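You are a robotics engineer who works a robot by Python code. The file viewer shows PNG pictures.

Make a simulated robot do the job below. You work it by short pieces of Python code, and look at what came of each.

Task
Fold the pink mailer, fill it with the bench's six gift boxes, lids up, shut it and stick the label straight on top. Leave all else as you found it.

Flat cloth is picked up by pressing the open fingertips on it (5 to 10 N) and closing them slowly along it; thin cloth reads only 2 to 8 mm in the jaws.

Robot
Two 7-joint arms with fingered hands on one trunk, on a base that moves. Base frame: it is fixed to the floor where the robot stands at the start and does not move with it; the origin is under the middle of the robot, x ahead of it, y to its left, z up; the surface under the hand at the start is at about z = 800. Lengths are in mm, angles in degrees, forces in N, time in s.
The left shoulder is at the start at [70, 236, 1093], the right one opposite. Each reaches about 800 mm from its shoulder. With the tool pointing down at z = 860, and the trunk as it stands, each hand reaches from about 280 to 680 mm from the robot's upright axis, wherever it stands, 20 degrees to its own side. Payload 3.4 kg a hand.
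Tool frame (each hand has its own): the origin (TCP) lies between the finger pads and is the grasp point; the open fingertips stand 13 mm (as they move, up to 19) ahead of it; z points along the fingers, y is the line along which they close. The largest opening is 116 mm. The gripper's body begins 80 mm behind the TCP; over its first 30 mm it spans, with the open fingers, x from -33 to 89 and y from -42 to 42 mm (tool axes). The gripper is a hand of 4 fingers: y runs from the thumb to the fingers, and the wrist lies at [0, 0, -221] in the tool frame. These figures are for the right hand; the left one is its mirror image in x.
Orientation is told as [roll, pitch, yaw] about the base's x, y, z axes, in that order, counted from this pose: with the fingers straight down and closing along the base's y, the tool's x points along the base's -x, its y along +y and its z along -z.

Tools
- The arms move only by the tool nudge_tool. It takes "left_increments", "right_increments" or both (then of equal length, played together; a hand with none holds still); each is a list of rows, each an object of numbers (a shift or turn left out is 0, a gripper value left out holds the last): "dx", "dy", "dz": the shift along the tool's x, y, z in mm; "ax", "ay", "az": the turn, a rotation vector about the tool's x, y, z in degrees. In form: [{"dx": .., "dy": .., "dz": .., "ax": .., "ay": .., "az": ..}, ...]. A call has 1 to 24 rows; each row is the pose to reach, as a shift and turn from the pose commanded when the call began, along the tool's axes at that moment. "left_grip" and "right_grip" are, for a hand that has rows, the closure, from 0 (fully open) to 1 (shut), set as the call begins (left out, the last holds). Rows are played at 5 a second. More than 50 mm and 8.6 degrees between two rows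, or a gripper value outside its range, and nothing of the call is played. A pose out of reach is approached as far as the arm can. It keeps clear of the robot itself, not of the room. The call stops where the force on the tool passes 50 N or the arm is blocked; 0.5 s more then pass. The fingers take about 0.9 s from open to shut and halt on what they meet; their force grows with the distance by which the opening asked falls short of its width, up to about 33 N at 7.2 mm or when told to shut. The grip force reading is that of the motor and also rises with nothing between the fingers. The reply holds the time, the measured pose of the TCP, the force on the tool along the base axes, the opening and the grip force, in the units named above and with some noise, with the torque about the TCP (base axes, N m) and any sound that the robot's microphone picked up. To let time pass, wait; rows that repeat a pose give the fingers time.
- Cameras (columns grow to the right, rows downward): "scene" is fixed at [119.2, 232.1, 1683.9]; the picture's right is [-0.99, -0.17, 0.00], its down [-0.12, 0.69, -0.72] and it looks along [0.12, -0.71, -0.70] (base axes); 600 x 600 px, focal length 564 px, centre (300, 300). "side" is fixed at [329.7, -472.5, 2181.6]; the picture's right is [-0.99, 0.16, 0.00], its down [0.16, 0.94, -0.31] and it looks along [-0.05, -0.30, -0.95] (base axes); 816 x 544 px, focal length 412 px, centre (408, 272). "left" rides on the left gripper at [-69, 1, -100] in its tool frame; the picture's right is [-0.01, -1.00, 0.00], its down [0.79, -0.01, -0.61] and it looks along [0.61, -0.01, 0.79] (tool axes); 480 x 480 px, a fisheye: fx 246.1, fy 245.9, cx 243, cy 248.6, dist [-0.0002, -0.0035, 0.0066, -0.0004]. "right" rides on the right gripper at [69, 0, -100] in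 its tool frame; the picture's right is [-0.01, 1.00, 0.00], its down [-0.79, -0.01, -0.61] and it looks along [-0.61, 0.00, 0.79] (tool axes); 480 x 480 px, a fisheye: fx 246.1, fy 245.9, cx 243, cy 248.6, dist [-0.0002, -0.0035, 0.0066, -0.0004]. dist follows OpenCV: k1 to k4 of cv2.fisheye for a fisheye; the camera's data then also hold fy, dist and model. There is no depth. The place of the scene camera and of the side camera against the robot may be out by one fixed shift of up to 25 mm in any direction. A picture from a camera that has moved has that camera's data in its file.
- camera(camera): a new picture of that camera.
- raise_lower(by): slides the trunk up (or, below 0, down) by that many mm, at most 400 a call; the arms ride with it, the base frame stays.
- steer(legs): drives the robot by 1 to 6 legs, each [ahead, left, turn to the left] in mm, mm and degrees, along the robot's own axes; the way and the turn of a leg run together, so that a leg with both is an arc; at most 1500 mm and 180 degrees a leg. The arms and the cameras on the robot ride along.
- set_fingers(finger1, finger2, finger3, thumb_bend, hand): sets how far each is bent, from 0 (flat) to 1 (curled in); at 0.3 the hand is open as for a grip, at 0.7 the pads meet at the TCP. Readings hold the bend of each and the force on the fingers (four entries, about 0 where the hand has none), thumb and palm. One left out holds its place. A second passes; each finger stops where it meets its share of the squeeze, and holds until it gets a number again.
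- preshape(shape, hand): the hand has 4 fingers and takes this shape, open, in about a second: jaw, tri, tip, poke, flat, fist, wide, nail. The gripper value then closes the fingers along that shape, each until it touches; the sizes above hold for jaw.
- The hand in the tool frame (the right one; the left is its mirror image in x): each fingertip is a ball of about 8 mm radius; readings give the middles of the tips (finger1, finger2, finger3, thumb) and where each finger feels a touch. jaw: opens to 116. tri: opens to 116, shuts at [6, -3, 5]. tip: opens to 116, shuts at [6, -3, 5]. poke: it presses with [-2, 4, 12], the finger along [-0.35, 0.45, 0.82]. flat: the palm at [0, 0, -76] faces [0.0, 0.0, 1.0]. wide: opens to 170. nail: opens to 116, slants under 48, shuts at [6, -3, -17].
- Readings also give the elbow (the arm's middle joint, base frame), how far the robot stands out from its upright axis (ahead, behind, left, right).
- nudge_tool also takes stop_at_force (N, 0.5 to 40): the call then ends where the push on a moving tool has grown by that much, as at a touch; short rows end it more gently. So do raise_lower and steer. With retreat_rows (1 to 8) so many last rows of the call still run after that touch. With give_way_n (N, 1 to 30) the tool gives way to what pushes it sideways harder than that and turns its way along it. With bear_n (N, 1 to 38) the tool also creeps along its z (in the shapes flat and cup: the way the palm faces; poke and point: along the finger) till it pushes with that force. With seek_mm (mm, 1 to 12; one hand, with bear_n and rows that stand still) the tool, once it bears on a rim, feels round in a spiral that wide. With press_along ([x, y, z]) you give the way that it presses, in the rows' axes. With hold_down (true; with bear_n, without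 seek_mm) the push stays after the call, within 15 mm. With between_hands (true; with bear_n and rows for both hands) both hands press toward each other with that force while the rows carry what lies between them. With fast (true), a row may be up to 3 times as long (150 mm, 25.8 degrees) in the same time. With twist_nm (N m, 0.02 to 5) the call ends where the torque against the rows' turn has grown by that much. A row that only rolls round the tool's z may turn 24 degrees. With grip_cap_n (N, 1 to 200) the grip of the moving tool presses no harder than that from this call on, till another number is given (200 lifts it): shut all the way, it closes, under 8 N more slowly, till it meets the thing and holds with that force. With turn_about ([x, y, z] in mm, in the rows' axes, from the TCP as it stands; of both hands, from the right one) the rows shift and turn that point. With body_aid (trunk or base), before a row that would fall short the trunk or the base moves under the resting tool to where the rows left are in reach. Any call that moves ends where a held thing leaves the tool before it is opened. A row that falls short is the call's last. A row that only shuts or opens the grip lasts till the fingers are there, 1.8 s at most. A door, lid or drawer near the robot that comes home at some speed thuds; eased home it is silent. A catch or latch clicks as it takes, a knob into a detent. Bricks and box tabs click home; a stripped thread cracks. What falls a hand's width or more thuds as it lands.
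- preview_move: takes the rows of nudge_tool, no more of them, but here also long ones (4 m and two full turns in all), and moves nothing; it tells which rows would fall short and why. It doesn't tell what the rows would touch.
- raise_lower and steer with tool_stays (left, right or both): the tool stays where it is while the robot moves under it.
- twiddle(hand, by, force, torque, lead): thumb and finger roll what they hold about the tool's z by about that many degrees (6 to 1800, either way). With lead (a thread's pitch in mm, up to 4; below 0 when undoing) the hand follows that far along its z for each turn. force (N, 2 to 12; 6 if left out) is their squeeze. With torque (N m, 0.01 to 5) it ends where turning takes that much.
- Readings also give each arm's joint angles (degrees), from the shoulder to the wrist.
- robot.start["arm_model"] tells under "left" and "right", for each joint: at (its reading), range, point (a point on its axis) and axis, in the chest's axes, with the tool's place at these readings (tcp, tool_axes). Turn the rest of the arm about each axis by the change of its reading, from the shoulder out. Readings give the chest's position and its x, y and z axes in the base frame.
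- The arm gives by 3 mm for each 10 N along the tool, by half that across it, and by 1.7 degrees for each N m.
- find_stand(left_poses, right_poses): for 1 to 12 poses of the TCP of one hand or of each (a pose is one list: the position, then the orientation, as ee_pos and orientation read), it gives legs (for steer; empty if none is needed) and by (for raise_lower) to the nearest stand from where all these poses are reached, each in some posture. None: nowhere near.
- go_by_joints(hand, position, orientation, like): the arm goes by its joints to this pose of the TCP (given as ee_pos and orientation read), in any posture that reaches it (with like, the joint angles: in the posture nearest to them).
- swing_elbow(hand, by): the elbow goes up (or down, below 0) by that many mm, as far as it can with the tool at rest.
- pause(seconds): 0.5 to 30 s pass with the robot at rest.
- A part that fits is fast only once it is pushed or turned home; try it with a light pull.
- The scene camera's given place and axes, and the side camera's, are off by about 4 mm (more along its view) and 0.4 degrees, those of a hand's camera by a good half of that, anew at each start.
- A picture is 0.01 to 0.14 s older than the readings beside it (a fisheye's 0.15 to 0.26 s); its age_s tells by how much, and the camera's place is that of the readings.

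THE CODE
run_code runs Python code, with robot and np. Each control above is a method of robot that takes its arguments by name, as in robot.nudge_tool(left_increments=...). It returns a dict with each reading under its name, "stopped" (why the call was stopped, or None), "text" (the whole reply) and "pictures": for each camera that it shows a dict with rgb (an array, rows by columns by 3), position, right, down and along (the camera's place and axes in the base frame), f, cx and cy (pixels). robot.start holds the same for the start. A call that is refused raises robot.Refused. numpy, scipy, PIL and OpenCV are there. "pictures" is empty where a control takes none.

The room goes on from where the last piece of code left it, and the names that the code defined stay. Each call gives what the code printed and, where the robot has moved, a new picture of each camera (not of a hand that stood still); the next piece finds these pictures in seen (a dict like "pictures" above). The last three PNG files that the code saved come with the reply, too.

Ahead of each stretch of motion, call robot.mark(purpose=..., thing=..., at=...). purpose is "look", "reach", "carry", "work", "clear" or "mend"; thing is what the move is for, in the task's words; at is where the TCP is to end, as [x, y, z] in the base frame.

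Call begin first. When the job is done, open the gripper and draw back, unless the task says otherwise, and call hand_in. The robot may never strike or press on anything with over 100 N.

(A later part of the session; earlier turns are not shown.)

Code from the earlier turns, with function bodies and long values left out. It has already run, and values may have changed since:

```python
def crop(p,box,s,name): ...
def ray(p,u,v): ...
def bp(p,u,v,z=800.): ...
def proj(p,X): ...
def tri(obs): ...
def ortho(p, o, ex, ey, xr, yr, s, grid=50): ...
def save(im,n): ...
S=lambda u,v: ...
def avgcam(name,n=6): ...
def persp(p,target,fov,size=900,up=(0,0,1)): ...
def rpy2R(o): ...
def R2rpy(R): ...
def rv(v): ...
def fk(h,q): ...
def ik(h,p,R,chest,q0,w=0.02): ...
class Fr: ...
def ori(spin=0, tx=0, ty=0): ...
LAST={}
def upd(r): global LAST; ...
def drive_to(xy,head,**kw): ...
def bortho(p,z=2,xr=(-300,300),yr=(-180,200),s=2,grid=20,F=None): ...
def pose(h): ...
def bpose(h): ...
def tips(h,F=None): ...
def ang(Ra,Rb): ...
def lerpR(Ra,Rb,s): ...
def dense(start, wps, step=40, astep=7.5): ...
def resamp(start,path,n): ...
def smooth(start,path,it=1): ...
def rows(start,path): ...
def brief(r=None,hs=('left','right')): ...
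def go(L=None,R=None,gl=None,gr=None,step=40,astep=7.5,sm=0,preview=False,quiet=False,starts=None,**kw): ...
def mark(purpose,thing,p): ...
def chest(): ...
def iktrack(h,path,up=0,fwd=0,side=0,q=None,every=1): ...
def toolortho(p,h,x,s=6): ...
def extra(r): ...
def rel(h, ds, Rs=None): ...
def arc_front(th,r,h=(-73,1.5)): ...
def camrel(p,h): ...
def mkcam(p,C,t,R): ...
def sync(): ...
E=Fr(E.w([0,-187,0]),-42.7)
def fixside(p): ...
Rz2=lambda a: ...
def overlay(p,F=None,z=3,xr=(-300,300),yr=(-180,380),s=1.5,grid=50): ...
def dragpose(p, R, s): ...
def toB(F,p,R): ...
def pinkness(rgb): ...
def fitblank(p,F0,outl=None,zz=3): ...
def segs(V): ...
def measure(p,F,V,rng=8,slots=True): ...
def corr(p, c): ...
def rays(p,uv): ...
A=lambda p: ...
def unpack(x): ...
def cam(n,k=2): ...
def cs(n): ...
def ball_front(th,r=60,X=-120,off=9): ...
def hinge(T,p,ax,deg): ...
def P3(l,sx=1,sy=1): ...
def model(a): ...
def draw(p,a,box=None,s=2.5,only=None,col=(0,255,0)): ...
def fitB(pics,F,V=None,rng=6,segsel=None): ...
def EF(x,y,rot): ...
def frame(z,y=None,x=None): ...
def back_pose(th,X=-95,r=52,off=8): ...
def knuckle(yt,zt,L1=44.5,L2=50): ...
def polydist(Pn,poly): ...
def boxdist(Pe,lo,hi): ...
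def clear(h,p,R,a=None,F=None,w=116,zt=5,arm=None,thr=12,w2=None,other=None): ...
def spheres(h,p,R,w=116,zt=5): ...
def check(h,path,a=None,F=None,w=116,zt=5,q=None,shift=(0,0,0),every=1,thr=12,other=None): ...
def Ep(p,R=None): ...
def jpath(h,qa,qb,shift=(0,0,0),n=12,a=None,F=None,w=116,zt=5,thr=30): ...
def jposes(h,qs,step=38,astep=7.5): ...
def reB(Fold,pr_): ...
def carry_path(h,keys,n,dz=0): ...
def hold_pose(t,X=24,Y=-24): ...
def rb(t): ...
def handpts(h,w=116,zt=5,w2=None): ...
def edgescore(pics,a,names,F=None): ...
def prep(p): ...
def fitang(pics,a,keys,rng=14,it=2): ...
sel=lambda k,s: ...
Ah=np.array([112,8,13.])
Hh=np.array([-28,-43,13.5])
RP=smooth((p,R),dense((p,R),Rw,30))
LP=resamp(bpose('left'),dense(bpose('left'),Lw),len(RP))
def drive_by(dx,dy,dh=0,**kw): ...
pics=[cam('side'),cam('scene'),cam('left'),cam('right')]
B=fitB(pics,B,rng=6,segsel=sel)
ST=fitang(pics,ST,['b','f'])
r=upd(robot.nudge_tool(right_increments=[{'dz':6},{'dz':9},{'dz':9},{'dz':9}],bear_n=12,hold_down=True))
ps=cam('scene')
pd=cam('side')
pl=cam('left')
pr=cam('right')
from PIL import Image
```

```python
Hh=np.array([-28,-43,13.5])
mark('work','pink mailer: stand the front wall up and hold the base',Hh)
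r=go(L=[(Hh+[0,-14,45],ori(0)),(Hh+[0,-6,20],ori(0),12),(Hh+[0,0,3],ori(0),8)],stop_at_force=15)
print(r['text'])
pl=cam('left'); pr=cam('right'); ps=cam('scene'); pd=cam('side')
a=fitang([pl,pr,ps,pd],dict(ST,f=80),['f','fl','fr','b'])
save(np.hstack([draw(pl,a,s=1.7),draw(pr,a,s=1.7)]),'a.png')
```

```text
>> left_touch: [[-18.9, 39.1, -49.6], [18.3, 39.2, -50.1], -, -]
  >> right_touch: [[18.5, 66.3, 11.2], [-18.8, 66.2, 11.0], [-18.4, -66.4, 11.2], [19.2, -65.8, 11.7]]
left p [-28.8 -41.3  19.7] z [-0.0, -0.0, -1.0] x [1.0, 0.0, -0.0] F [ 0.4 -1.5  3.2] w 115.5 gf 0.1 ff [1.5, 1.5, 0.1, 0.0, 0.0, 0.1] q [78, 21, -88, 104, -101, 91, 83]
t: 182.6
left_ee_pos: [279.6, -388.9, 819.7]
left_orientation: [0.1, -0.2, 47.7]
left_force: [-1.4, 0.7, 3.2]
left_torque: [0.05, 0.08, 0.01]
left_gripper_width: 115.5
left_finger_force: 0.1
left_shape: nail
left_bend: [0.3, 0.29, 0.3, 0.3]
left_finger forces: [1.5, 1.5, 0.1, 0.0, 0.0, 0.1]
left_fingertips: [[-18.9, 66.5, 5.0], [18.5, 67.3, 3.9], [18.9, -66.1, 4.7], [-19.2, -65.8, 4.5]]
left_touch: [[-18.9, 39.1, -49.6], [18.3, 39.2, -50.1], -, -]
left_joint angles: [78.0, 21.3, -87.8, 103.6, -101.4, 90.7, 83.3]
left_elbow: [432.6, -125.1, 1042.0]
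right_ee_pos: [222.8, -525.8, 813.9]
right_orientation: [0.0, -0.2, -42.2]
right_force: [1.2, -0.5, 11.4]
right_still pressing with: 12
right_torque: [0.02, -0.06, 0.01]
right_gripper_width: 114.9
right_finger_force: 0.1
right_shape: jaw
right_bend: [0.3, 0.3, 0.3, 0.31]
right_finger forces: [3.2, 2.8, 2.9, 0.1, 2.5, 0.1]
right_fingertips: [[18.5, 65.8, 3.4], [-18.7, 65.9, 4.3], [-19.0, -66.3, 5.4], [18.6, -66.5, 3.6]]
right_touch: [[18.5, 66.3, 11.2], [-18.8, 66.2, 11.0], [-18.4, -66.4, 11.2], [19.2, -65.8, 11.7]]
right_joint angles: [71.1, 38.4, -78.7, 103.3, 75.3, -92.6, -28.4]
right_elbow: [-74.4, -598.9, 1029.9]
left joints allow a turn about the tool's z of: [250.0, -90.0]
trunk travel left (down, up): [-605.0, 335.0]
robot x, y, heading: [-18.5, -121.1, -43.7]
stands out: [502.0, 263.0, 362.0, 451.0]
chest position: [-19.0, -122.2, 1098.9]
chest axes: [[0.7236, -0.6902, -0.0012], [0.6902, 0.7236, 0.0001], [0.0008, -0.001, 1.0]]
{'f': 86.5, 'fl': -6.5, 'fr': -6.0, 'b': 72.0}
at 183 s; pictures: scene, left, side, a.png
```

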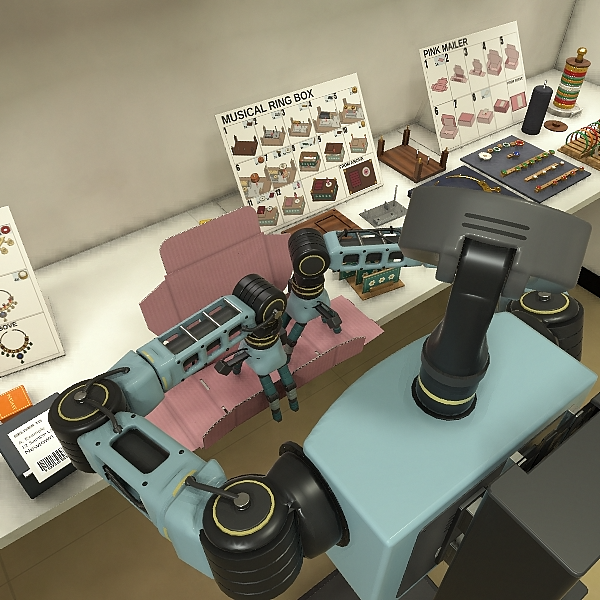

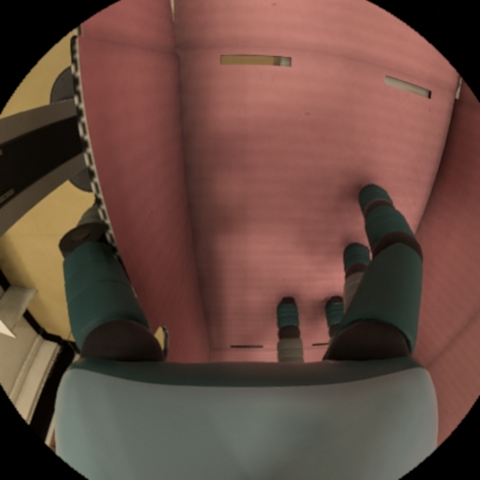

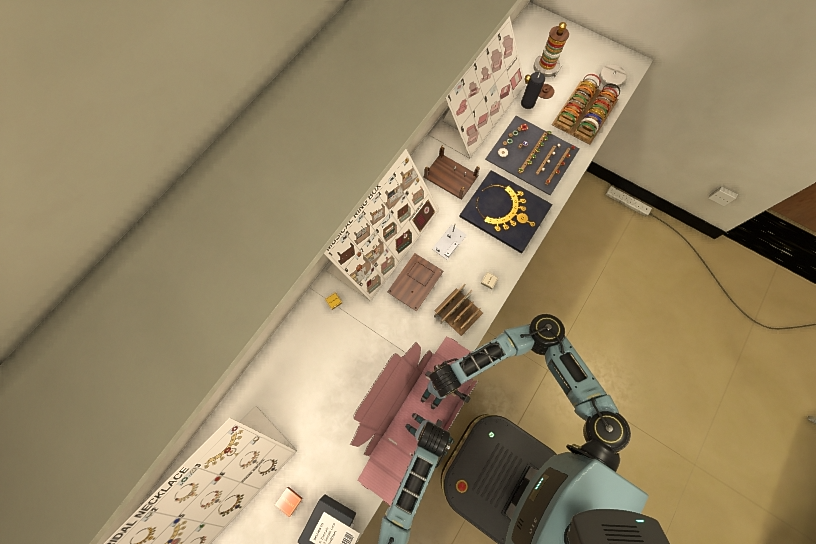

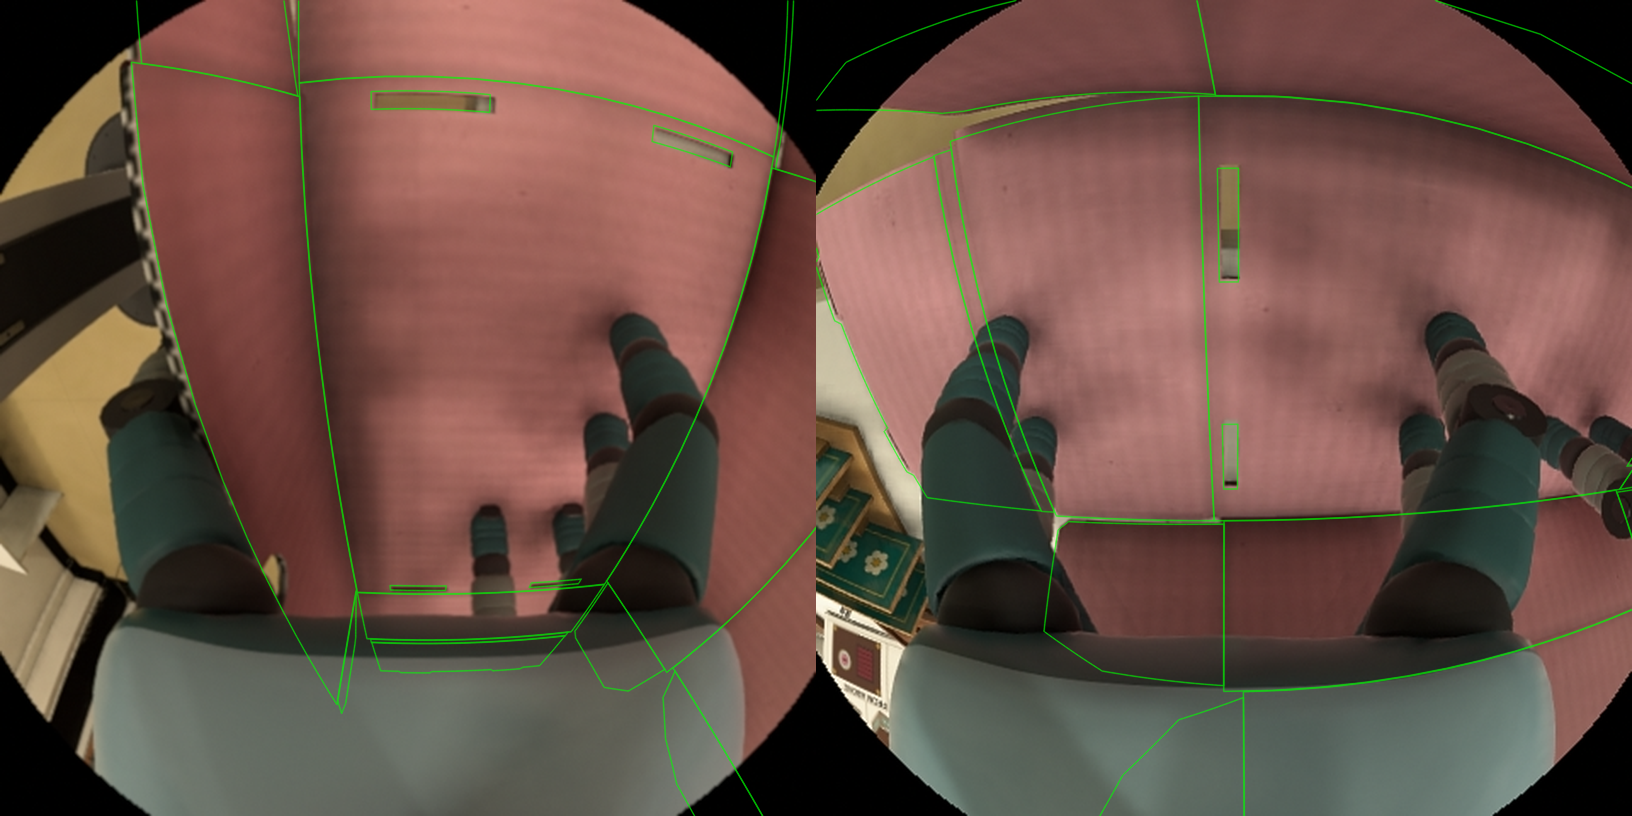

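```python
p,R=bpose('left')
r=go(L=[(p+[0,-1,-3],ori(0),3),(p+[0,-1,-3],ori(0))],bear_n=18,hold_down=True)
pl=cam('left'); pr=cam('right'); ps=cam('scene'); pd=cam('side')
a=fitang([pl,pr,ps,pd],dict(ST,f=86),['f','fl','fr','b'])
B2=fitB([pl,pr],B,rng=4,segsel=lambda k,j:k>=14)
brief()
```

```text
>> left_touch: [[-19.0, 32.3, -57.6], [17.5, 32.5, -58.3], [19.2, -67.2, 9.8], [-19.0, -67.7, 9.9]]
  >> right_touch: [[18.7, 65.0, 11.1], [-18.7, 66.1, 12.0], [-18.7, -66.3, 10.7], [17.6, -65.6, 11.4]]
left p [-28.4 -41.8  12.6] z [0.0, 0.02, -1.0] x [1.0, -0.0, 0.0] F [ 0.9 -2.4 10.3] w 115.9 gf 0.0 ff [0.6, 0.6, 4.1, 0.0, 4.4, 0.1] q [77, 22, -89, 104, -103, 90, 84]
{'f': 91.5, 'fl': -7.0, 'fr': -6.0, 'b': 72.0}
fit 32 0.31 E [-4.3 26.4  0. ] -0.25
left p [-28.4 -41.8  12.6] z [0.0, 0.02, -1.0] x [1.0, -0.0, 0.0] F [ 0.9 -2.4 10.3] w 115.9 gf 0.0 ff [0.6, 0.6, 4.1, 0.0, 4.4, 0.1] q [77, 22, -89, 104, -103, 90, 84]
right p [111.    9.4  13.6] z [-0.0, 0.0, -1.0] x [0.0, -1.0, -0.0] F [-1.6  1.8 11.6] w 115.4 gf 0.0 ff [2.2, 2.2, 1.8, 0.1, 4.9, 0.0] q [71, 38, -79, 103, 75, -93, -28]
at 184 s; pictures: scene, left, side
```

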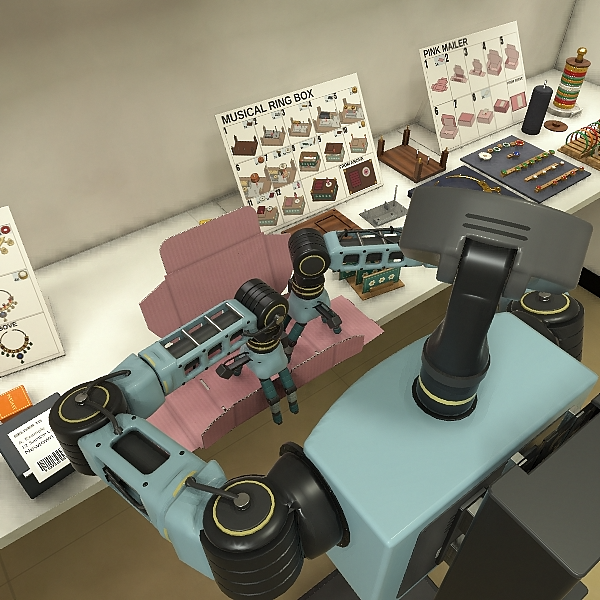

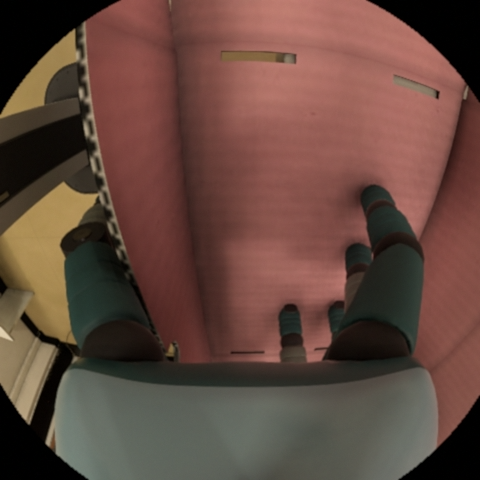

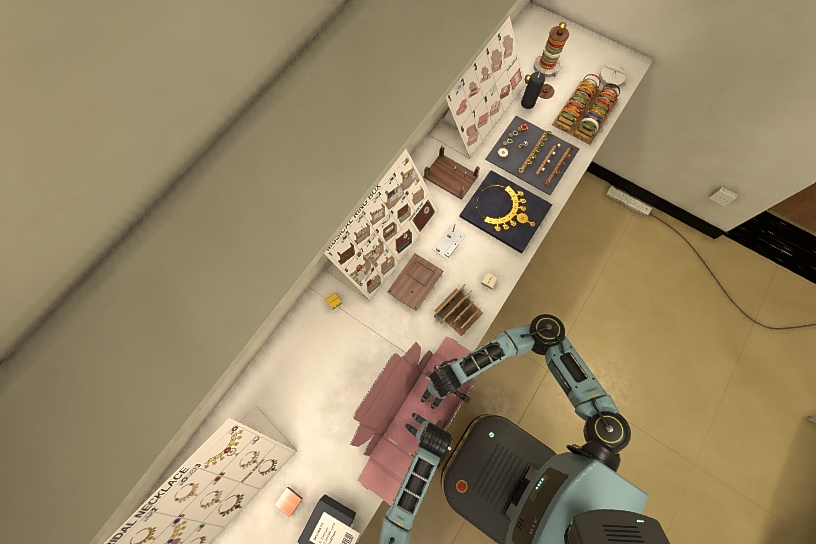

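```python
p,R=bpose('left')
Hh=np.array([-28.4,-53,13.5]); mark('work','pink mailer: hold the base, front wall up',Hh)
r=go(L=[(p+[0,-4,3],ori(0)),(Hh+[0,0,1],ori(0))],quiet=True)
p,R=bpose('left')
r=go(L=[(p+[0,0,-2],ori(0))]*5,bear_n=22,hold_down=True)
pl=cam('left'); pr=cam('right'); ps=cam('scene'); pd=cam('side')
a=fitang([pl,pr,ps,pd],dict(ST,f=82),['f','fl','fr','b'])
B2=fitB([pl,pr,ps,pd],B,rng=4,segsel=sel)
brief()
save(np.hstack([draw(pl,a,s=1.7),draw(pr,a,s=1.7)]),'a.png')
```

```text
>> left_touch: [-, -, [19.0, -68.3, 9.6], [-19.2, -66.7, 10.0]]
  >> right_touch: [[19.1, 66.2, 10.6], [-19.3, 66.5, 10.8], [-18.9, -65.5, 10.3], [17.9, -66.5, 10.6]]
  >> left_touch: [[-19.1, 31.8, -58.0], [16.7, 31.8, -57.9], [19.9, -67.1, 10.2], [-19.2, -68.0, 9.6]]
  >> right_touch: [[18.5, 66.1, 10.5], [-19.4, 65.6, 10.2], [-19.6, -66.2, 11.6], [18.6, -66.0, 10.6]]
left p [-28.4 -51.6  10.4] z [-0.0, 0.03, -1.0] x [1.0, 0.0, 0.0] F [ 0.1  1.8 21.5] w 115.7 gf 0.0 ff [1.0, 0.7, 7.3, 0.0, 12.3, 0.0] q [77, 22, -89, 106, -104, 90, 86]
{'f': 84.0, 'fl': -7.5, 'fr': -5.0, 'b': 72.0}
fit 113 0.29 E [-3.6 26.5  0. ] 0.43
left p [-28.4 -51.6  10.4] z [-0.0, 0.03, -1.0] x [1.0, 0.0, 0.0] F [ 0.1  1.8 21.5] w 115.7 gf 0.0 ff [1.0, 0.7, 7.3, 0.0, 12.3, 0.0] q [77, 22, -89, 106, -104, 90, 86]
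right p [111.    9.4  13.4] z [-0.0, 0.0, -1.0] x [0.0, -1.0, -0.0] F [ 1.   0.2 13.5] w 115.6 gf 0.1 ff [4.8, 2.0, 2.9, 0.1, 3.2, 0.0] q [71, 38, -79, 103, 75, -92, -29]
at 187 s; pictures: scene, left, side, a.png
```

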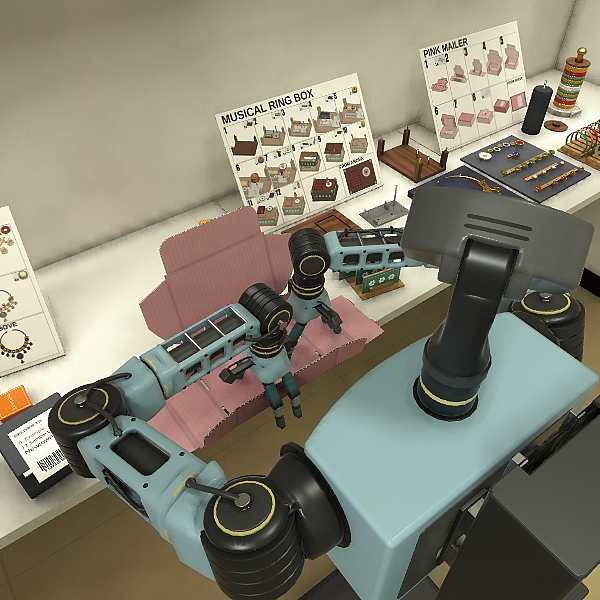

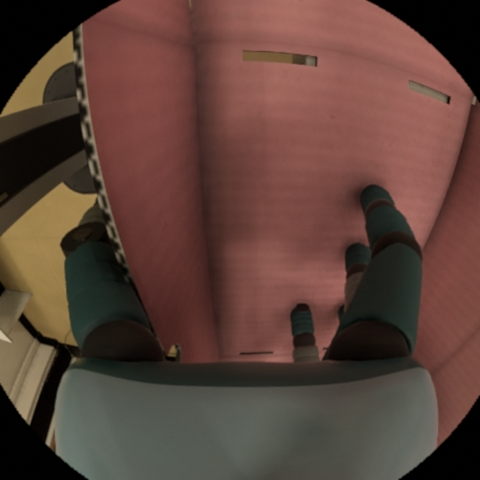

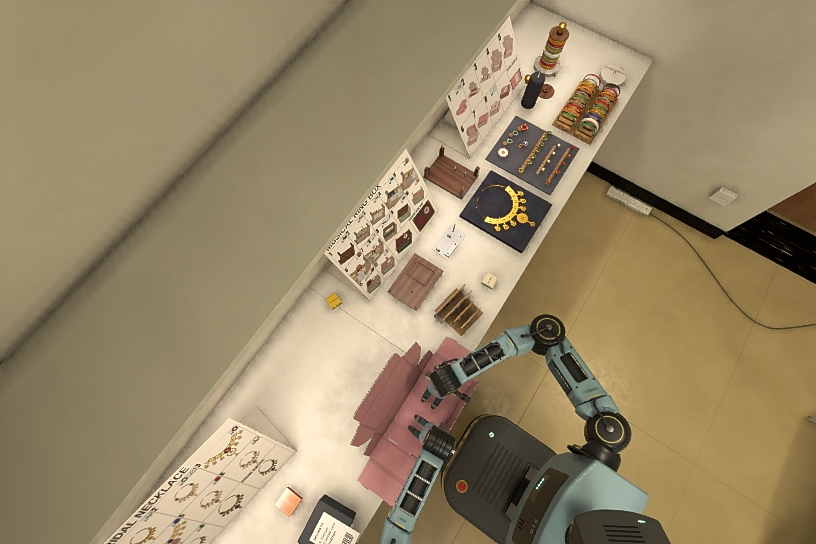

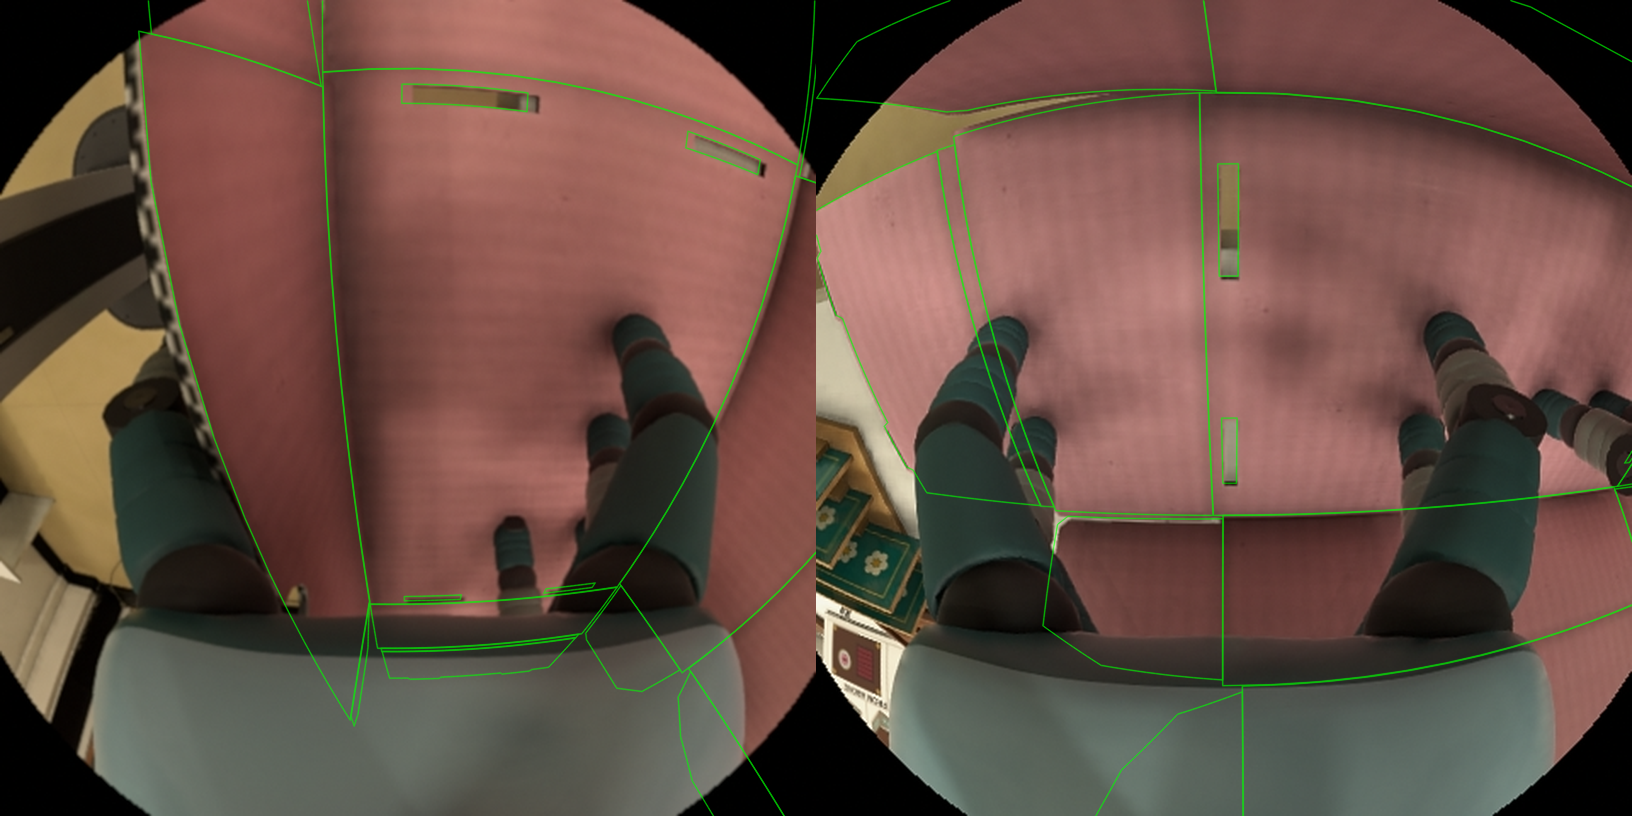

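```python
ST.update(f=84,fl=-7,fr=-5.5)
def yawp(yaw,pitch,spin=-90):  # pitched so the fingers point to -X, then yawed about Z (yaw>0: fingers point to -Y)
    return rv([0,0,yaw])@ori(spin,0,pitch)
def earcontact(h,p,R,a,key,w=0,zt=5,a0=None):
    # smallest ear angle free of the hand (coming from high angles), and where it touches
    nm,pts,rad=handpts(h,w,zt); P=p+pts@R.T
    for ph in np.arange(150,-12,-0.5):
        M,T=model(dict(a,**{key:ph})); d=polydist(P,M[key])-rad-0.8
        if d.min()<0:
            i=d.argmin(); L=np.linalg.inv(T[key])@np.r_[P[i],1]
            return ph,nm[i],round(abs(L[0])-112),round(abs(L[1])-73.5),round(L[2]-2.2,1)
    return None
def earpose(h,a,key,ph,R,r=50,zb=20,w=0,zt=5):
    # hand pose whose nearest tip ball touches the ear's outer face at radius r, ball height zb; backs off if another part touches first
    M,T=model(dict(a,**{key:ph})); Tk=T[key]; sx=1 if key[1]=='r' else -1; sy=-1 if key[0]=='f' else 1
    n=-Tk[:3,2]; nm,pts,rad=handpts(h,w,zt); P=pts@R.T; it=[i for i,x in enumerate(nm) if x=='tip']
    i=min(it,key=lambda i:P[i]@n)
    c0=(Tk@np.array([sx*(112+r),sy*73.5,2.2,1]))[:3]+n*8.8; up=Tk[:3,1]*sy
    c=c0+up*(zb-c0[2])/up[2]; p=c-P[i]; nh=n*[1,1,0]; nh/=np.linalg.norm(nh)
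    for k in range(80):
        if (polydist(p+P,M[key])-rad-0.8).min()>-0.2: break
        p=p+nh*0.5
    return p
Lsp=spheres('left',*bpose('left'))
for key,sg in (('fr',-1),('br',1)):
    a=dict(ST) if key=='fr' else dict(ST,fr=70)
    for ph,yaw,r_ in ((-5,20,50),(20,20,50),(45,20,50),(70,20,50),(90,20,50),(110,20,50),(125,20,50),(137,20,50)):
        R=yawp(sg*yaw,50); p=earpose('right',a,key,ph,R,r_,24)
        print(key,ph,p.round(),earcontact('right',p,R,a,key),{k:v for k,v in clear('right',p,R,dict(a,**{key:ph}),w=0,other=Lsp).items() if not k.endswith('-'+key)})
```

```text
fr -5 [ 163. -113.   21.] (np.float64(-5.5), 'fing', 59, 60, np.float64(-10.5)) {}
fr 20 [164. -89.  21.] (np.float64(19.5), 'tip', 50, 21, np.float64(-9.4)) {'fing-or': 1, 'tip-or': 1, 'fing-sr': 2, 'tip-sr': 7, 'knuck-ir': 12, 'fing-ir': 4}
fr 45 [156. -68.  21.] (np.float64(44.5), 'tip', 50, 19, np.float64(-9.4)) {'fing-or': 1, 'tip-or': 1, 'fing-sr': 2, 'knuck-ir': 2, 'fing-ir': 2}
fr 70 [153. -17.  21.] (np.float64(69.5), 'tip', 50, 17, np.float64(-9.4)) {'knuck-bench': 4, 'fing-bench': 3, 'tip-bench': 2, 'knuck-or': 5, 'fing-or': 1, 'tip-or': 1, 'knuck-sr': 2, 'fing-sr': 2, 'knuck-ir': 2, 'fing-ir': 3}
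fr 90 [137. -11.  21.] (np.float64(89.5), 'tip', 50, 17, np.float64(-9.4)) {'knuck-bench': 4, 'fing-bench': 3, 'tip-bench': 2, 'tip-base': 9, 'knuck-or': 2, 'fing-or': 1, 'tip-or': 1, 'knuck-sr': 2, 'fing-sr': 3, 'knuck-ir': 2, 'fing-ir': 6}
fr 110 [119. -10.  21.] (np.float64(109.5), 'tip', 50, 17, np.float64(-9.4)) {'knuck-bench': 4, 'fing-bench': 3, 'tip-bench': 2, 'fing-base': 5, 'tip-base': 1, 'knuck-or': 2, 'fing-or': 1, 'tip-or': 1, 'knuck-sr': 6, 'knuck-ir': 10}
fr 125 [106. -14.  21.] (np.float64(124.5), 'tip', 50, 17, np.float64(-9.4)) {'knuck-bench': 4, 'fing-bench': 3, 'tip-bench': 2, 'fing-base': 1, 'tip-base': 1, 'knuck-or': 2, 'fing-or': 1, 'tip-or': 1}
fr 137 [ 97. -20.  21.] (np.float64(136.5), 'tip', 50, 18, np.float64(-9.4)) {'knuck-bench': 4, 'fing-bench': 3, 'tip-bench': 2, 'fing-base': 1, 'tip-base': 1, 'knuck-or': 2, 'fing-or': 1, 'tip-or': 6}
br -5 [162. 124.  21.] (np.float64(-5.0), 'fing', 58, 65, np.float64(-8.1)) {'knuck-bench': 4, 'fing-bench': 3, 'tip-bench': 2, 'body-rack': 9}
br 20 [166.  99.  21.] (np.float64(20.0), 'fing', 61, 58, np.float64(-11.0)) {'knuck-bench': 4, 'fing-bench': 3, 'tip-bench': 2, 'wrist-rack': 11, 'body-rack': 4, 'fing-or': 7, 'tip-or': 4, 'fing-sr': 9, 'tip-sr': 9, 'fing-ir': 10}
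br 45 [157.  72.  21.] (np.float64(45.0), 'fing', 62, 49, np.float64(-11.4)) {'knuck-bench': 4, 'fing-bench': 3, 'tip-bench': 2, 'fing-or': 1, 'tip-or': 1, 'fing-sr': 2, 'knuck-ir': 2, 'fing-ir': 2}
br 70 [153.  20.  21.] (np.float64(69.5), 'tip', 50, 9, np.float64(-9.4)) {'knuck-bench': 4, 'fing-bench': 3, 'tip-bench': 2, 'fing-fr': 12, 'tip-fr': 9, 'knuck-or': 5, 'fing-or': 1, 'tip-or': 1, 'knuck-sr': 2, 'fing-sr': 2, 'knuck-ir': 2, 'fing-ir': 3}
br 90 [137.  13.  21.] (np.float64(89.5), 'tip', 50, 7, np.float64(-9.4)) {'knuck-bench': 4, 'fing-bench': 3, 'tip-bench': 2, 'tip-base': 9, 'knuck-fr': 8, 'fing-fr': -5, 'tip-fr': -7, 'knuck-or': 2, 'fing-or': 1, 'tip-or': 1, 'knuck-sr': 2, 'fing-sr': 3, 'knuck-ir': 2, 'fing-ir': 6}
br 110 [119.  13.  21.] (np.float64(109.5), 'tip', 50, 7, np.float64(-9.4)) {'knuck-bench': 4, 'fing-bench': 3, 'tip-bench': 2, 'fing-base': 5, 'tip-base': 1, 'knuck-fr': 6, 'fing-fr': 0, 'tip-fr': 2, 'knuck-or': 2, 'fing-or': 1, 'tip-or': 1, 'knuck-sr': 6, 'knuck-ir': 10}
br 125 [106.  17.  21.] (np.float64(124.5), 'tip', 50, 8, np.float64(-9.3)) {'knuck-bench': 4, 'fing-bench': 3, 'tip-bench': 2, 'fing-base': 1, 'tip-base': 1, 'fing-fr': 7, 'knuck-or': 2, 'fing-or': 1, 'tip-or': 1}
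br 137 [97. 22. 21.] (np.float64(136.5), 'tip', 50, 10, np.float64(-9.3)) {'knuck-bench': 4, 'fing-bench': 3, 'tip-bench': 2, 'fing-base': 1, 'tip-base': 1, 'plug-dr': 10, 'knuck-or': 2, 'fing-or': 1, 'tip-or': 6}
at 187 s; pictures: none, as the robot has not moved
```

```python
S=bpose('right')
W1=[((118,4,50),ori(-90)),((150,-45,100),yawp(-3,15)),((176,-110,88),yawp(-10,35)),((170,-124,36),yawp(-20,50))]
W2=[((163,-110,29),yawp(-20,50),15),((162,-85,29),None,15),((155,-58,29),None,15),((143,-35,29),None,15),((125,-23,29),None,15),((108,-22,29),None,12),((96,-26,29),None,7)]
W3=[((130,-18,32),yawp(-15,48)),((185,-5,45),yawp(-8,40)),((210,55,55),yawp(0,35)),((205,112,52),yawp(0,35)),((170,128,38),yawp(0,42))]
W4=[((164,110,31),yawp(3,46),15),((163,88,29),yawp(8,50),15),((156,62,29),yawp(14,50),15),((144,40,29),yawp(20,50),15),((125,27,29),None,15),((108,25,29),None,12),((94,29,29),None,7)]
P1=smooth(S,dense(S,W1),1); P2=dense(P1[-1],W2); P3_=smooth(P2[-1],dense(P2[-1],W3),1); P4=dense(P3_[-1],W4)
print(len(P1),len(P2),len(P3_),len(P4))
q=check('right',P1,ST,w=[max(0,116-26*i) for i in range(len(P1))],other=Lsp,every=3)
for p,R in P2:
    c=earcontact('right',p,R,ST,'fr'); print(p.round(),c,{k:v for k,v in clear('right',p,R,dict(ST,fr=c[0] if c else -5),w=0,other=Lsp,thr=8).items() if not k.endswith('-fr')})
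q=check('right',P2,None,w=0,q=q,other=Lsp,every=4,thr=6)
a=dict(ST,fr=70)
q=check('right',P3_,a,w=0,q=q,other=Lsp,every=3,thr=10)
for p,R in P4:
    c=earcontact('right',p,R,a,'br'); print(p.round(),c,{k:v for k,v in clear('right',p,R,dict(a,br=c[0] if c else 0),w=0,other=Lsp,thr=8).items() if not k.endswith('-br')})
q=check('right',P4,None,w=0,q=q,other=Lsp,every=4,thr=6)
```

```text
10 14 9 15
0 [119.   1.  45.] [73, 40, -76, 106, 79, -96, -28]  {}
3 [150. -46.  95.] [70, 61, -66, 122, 93, -87, -30]  {}
6 [ 173. -106.   85.] [61, 92, -68, 136, 109, -57, -45]  {}
7 [ 174. -115.   71.] [58, 97, -73, 138, 112, -47, -50]  {'tip-fr': 6}
8 [ 172. -119.   53.] [56, 100, -79, 139, 115, -38, -57]  {'fing-fr': 8, 'tip-fr': 5}
9 [ 170. -124.   36.] [54, 101, -86, 138, 122, -29, -68]  {'fing-fr': 10, 'tip-fr': 11}
[ 166. -117.   32.] (np.float64(-8.5), 'fing', 61, 60, np.float64(-9.8)) {}
[ 163. -110.   29.] (np.float64(-1.5), 'fing', 55, 55, np.float64(-10.6)) {}
[162. -98.  29.] (np.float64(11.5), 'fing', 54, 54, np.float64(-10.5)) {}
[162. -85.  29.] (np.float64(25.5), 'tip', 49, 29, np.float64(-9.4)) {}
[158. -72.  29.] (np.float64(40.5), 'tip', 51, 27, np.float64(-9.2)) {}
[155. -58.  29.] (np.float64(53.0), 'tip', 56, 26, np.float64(-9.1)) {}
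[149. -46.  29.] (np.float64(64.0), 'tip', 61, 25, np.float64(-9.3)) {}
[143. -35.  29.] (np.float64(76.5), 'tip', 30, 27, np.float64(-9.4)) {}
[134. -29.  29.] (np.float64(94.0), 'tip', 32, 26, np.float64(-9.3)) {}
[125. -23.  29.] (np.float64(107.0), 'tip', 38, 26, np.float64(-9.4)) {}
[116. -22.  29.] (np.float64(118.5), 'tip', 39, 26, np.float64(-9.5)) {}
[108. -22.  29.] (np.float64(128.0), 'tip', 43, 26, np.float64(-9.5)) {}
[102. -24.  29.] (np.float64(135.5), 'tip', 44, 26, np.float64(-9.4)) {}
[ 96. -26.  29.] (np.float64(142.5), 'tip', 46, 26, np.float64(-9.4)) {}
0 [ 166. -117.   32.] [54, 99, -85, 137, 120, -29, -66]  {}
4 [158. -72.  29.] [56, 89, -83, 129, 117, -31, -59]  {}
8 [134. -29.  29.] [59, 79, -82, 122, 110, -33, -50]  {}
12 [102. -24.  29.] [61, 73, -83, 122, 101, -32, -40]  {}
13 [ 96. -26.  29.] [61, 73, -84, 123, 99, -32, -37]  {}
0 [128. -18.  33.] [61, 74, -80, 117, 112, -41, -53]  {'knuck-fr': 3, 'fing-fr': -5, 'tip-fr': -8}
1 [158. -12.  38.] [63, 74, -79, 113, 114, -49, -57]  {'fing-fr': 6, 'tip-fr': 5}
3 [198.  25.  50.] [69, 67, -77, 98, 115, -66, -66]  {}
6 [201. 107.  51.] [74, 48, -77, 70, 114, -77, -76]  {'fing-br': 7, 'tip-br': 1}
7 [188. 120.  45.] [73, 44, -76, 64, 116, -77, -79]  {'fing-br': 4, 'tip-br': 4}
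8 [170. 128.  38.] [71, 41, -75, 60, 118, -76, -81]  {'fing-br': 8}
[167. 119.  34.] (np.float64(4.0), 'fing', 50, 64, np.float64(-10.3)) {}
[164. 110.  31.] (np.float64(13.5), 'fing', 47, 58, np.float64(-10.6)) {}
[164.  99.  30.] (np.float64(25.0), 'fing', 54, 66, np.float64(-9.1)) {}
[163.  88.  29.] (np.float64(34.0), 'fing', 59, 61, np.float64(-10.1)) {}
[160.  75.  29.] (np.float64(45.0), 'fing', 62, 57, np.float64(-10.7)) {}
[156.  62.  29.] (np.float64(54.5), 'tip', 55, 18, np.float64(-9.4)) {}
[150.  51.  29.] (np.float64(64.0), 'tip', 61, 15, np.float64(-9.4)) {}
[144.  40.  29.] (np.float64(75.0), 'tip', 30, 22, np.float64(-9.5)) {}
[134.  34.  29.] (np.float64(93.5), 'tip', 33, 20, np.float64(-9.6)) {}
[125.  27.  29.] (np.float64(106.5), 'tip', 38, 18, np.float64(-9.3)) {}
[116.  26.  29.] (np.float64(117.5), 'tip', 41, 18, np.float64(-9.4)) {}
[108.  25.  29.] (np.float64(126.5), 'tip', 44, 18, np.float64(-9.3)) {}
[103.  26.  29.] (np.float64(132.0), 'tip', 45, 18, np.float64(-9.2)) {}
[99. 28. 29.] (np.float64(137.5), 'tip', 47, 19, np.float64(-9.4)) {'plug-dr': 7}
[94. 29. 29.] (np.float64(142.0), 'tip', 49, 19, np.float64(-9.2)) {'plug-dr': 2}
0 [167. 119.  34.] [70, 42, -74, 61, 120, -76, -83]  {}
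4 [160.  75.  29.] [65, 45, -73, 65, 125, -80, -92]  {}
8 [134.  34.  29.] [64, 46, -74, 74, 125, -82, -93]  {}
12 [103.  26.  29.] [64, 45, -74, 78, 124, -78, -89]  {}
14 [94. 29. 29.] [64, 44, -74, 77, 123, -78, -88]  {}
at 187 s; pictures: none, as the robot has not moved
```

```python
W1=[((118,4,50),ori(-90)),((150,-45,100),yawp(-3,15)),((180,-116,90),yawp(-10,33)),((172,-128,38),yawp(-18,48))]
W2=[((163,-108,29),yawp(-20,50),22),((162,-85,29),None,15),((155,-58,29),None,15),((143,-35,29),None,15),((125,-23,29),None,15),((108,-22,29),None,12),((101,-24.5,29),None,8)]
P1=smooth(S,dense(S,W1),1); P2=dense(P1[-1],W2)
print(len(P1+P2)); r=go(R=P1+P2,preview=True,step=49,astep=8.5)
mark('work','pink mailer: fold the front right ear in',(101,-24.5,29))
r=go(R=P1+P2,gr=1,step=49,astep=8.5)
pl=cam('left'); pr=cam('right'); ps=cam('scene'); pd=cam('side')
a=fitang([pr,ps,pd],dict(ST,fr=135),['fr','b'])
brief(hs=['left'])
save(np.hstack([draw(pr,a,s=1.7),draw(ps,a,(170,220,410,460),s=3.4)]),'a.png')
```

```text
23
23 rows; every row is in reach
right fingertips at the last pose, as now bent (base frame): [[237.0, -458.0, 872.0], [254.0, -492.0, 872.0], [178.0, -531.0, 771.0], [161.0, -497.0, 771.0]]
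  >> left_touch: [-, -, [19.6, -66.0, 10.0], [-18.9, -66.4, 9.5]]
  >> right_touch: [-, [-12.7, 27.5, -29.8], [-23.0, -50.7, 6.4], -]
right p [113.3 -39.   26.1] z [-0.7, 0.25, -0.67] x [-0.38, -0.92, 0.05] F [ 28.2 -37.8   4.3] w 6.3 gf 17.8 ff [0.0, 8.5, 33.0, 0.1, 0.1, 0.0] q [56, 75, -79, 125, 97, -35, -32]
{'fr': 130.5, 'b': 71.5}
left p [-28.8 -53.4   9.9] z [-0.0, 0.04, -1.0] x [1.0, 0.02, -0.0] F [-5.7  6.3 23. ] w 115.3 gf 0.0 ff [0.0, 0.1, 9.8, 0.0, 13.0, 0.1] q [77, 23, -89, 107, -105, 89, 86]
at 195 s; pictures: scene, right, side, a.png
```

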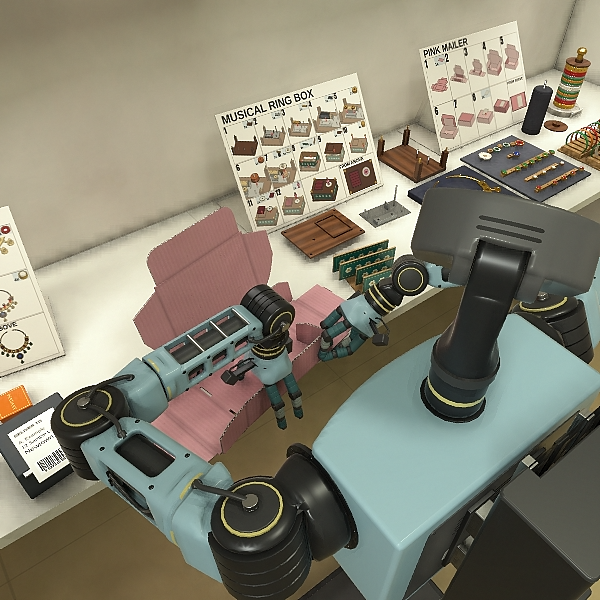

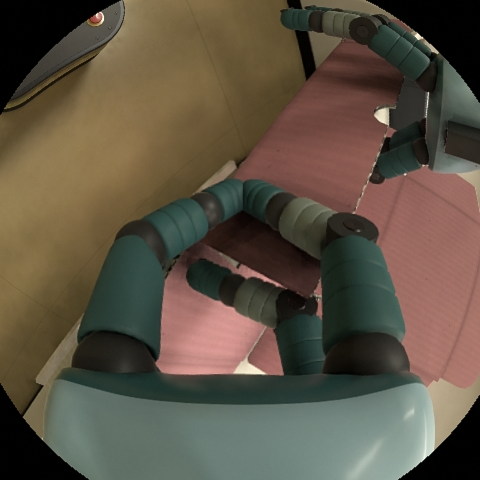

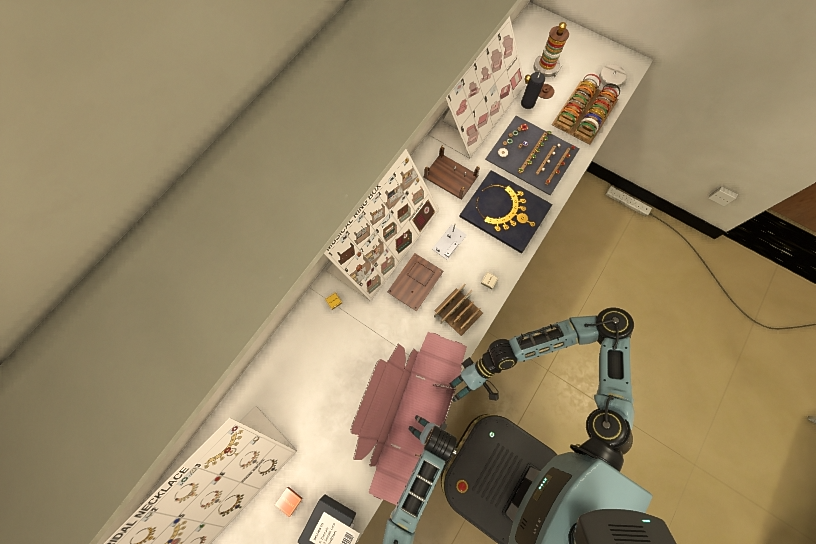

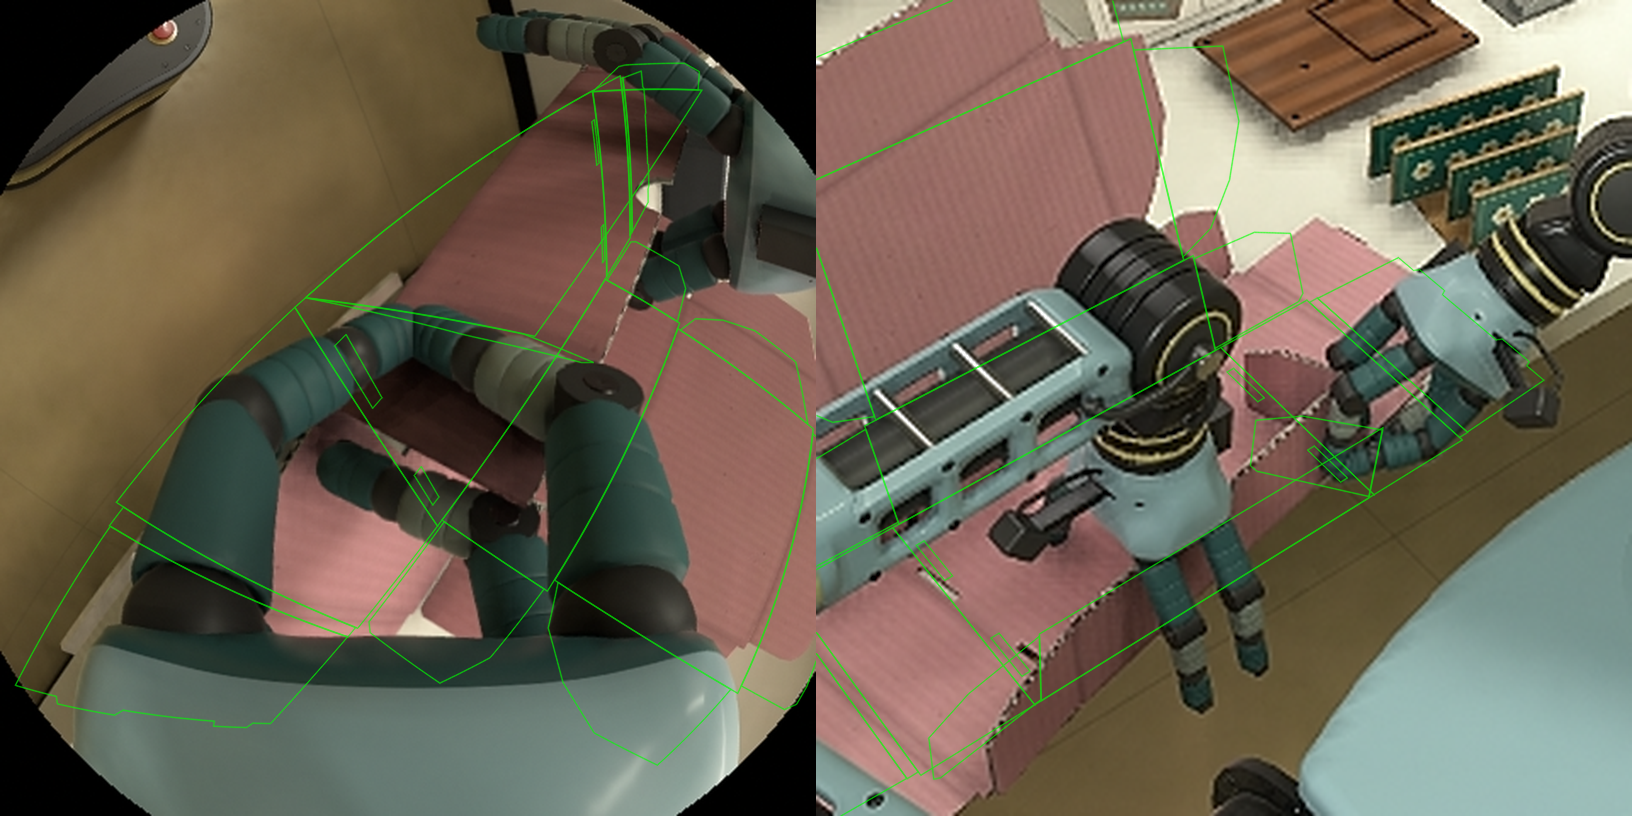

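```python
print(r['text'])
p,R=bpose('right'); print([ (p+R@np.array(t)).round() for t in LAST['right_fingertips']])
Bold=B
save(bortho(pd,2,(-320,320),(-200,260),2),'a.png')
save(bortho(ps,2,(-320,320),(-200,260),2),'b.png')
save(np.array(Image.fromarray(np.hstack([pl['rgb'],pr['rgb']]).astype(np.uint8)).resize((1800,900),Image.LANCZOS)),'c.png')
```

```text
t: 191.8
left_ee_pos: [270.6, -380.8, 809.9]
left_orientation: [-2.4, -0.1, 48.7]
left_force: [8.5, 0.0, 23.0]
left_still pressing with: 22
left_torque: [-0.97, -1.26, 0.43]
left_gripper_width: 115.3
left_finger_force: 0.0
left_shape: nail
left_bend: [0.3, 0.3, 0.3, 0.3]
left_finger forces: [0.0, 0.1, 9.8, 0.0, 13.0, 0.1]
left_fingertips: [[-19.0, 66.2, 5.1], [18.6, 66.4, 4.5], [18.9, -66.4, 3.6], [-19.1, -66.0, 5.4]]
left_touch: [-, -, [19.6, -66.0, 10.0], [-18.9, -66.4, 9.5]]
left_joint angles: [76.9, 22.6, -89.2, 106.6, -104.9, 89.2, 86.5]
left_elbow: [435.6, -120.9, 1038.7]
right_ee_pos: [185.6, -495.5, 826.1]
right_orientation: [47.9, 2.9, -64.8]
right_force: [-46.9, 4.6, 4.3]
right_torque: [0.82, 1.28, -1.21]
right_gripper_width: 6.3
right_finger_force: 17.8
right_shape: jaw
right_bend: [0.71, 0.85, 0.41, 0.7]
right_finger forces: [0.0, 8.5, 33.0, 0.1, 0.1, 0.0]
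right_fingertips: [[18.9, 6.2, 2.7], [-18.1, -20.0, -9.4], [-19.2, -49.9, 2.2], [19.3, -3.9, 4.5]]
right_touch: [-, [-12.7, 27.5, -29.8], [-23.0, -50.7, 6.4], -]
right_joint angles: [56.5, 74.8, -79.0, 124.8, 97.3, -34.9, -32.5]
right_elbow: [-247.8, -583.7, 1045.8]
right joints allow a turn about the tool's z of: [210.0, -130.0]
trunk travel left (down, up): [-605.0, 335.0]
robot x, y, heading: [-18.6, -121.3, -43.8]
stands out: [467.0, 264.0, 363.0, 564.0]
chest position: [-27.4, -120.8, 1097.8]
chest axes: [[0.7233, -0.6905, 0.0061], [0.6905, 0.7233, 0.0048], [-0.0078, 0.0007, 1.0]]
[array([100., -54.,  30.]), array([139., -30.,  17.]), array([149., -35., -13.]), array([105., -57.,  21.])]
at 195 s; pictures: a.png, b.png, c.png
```

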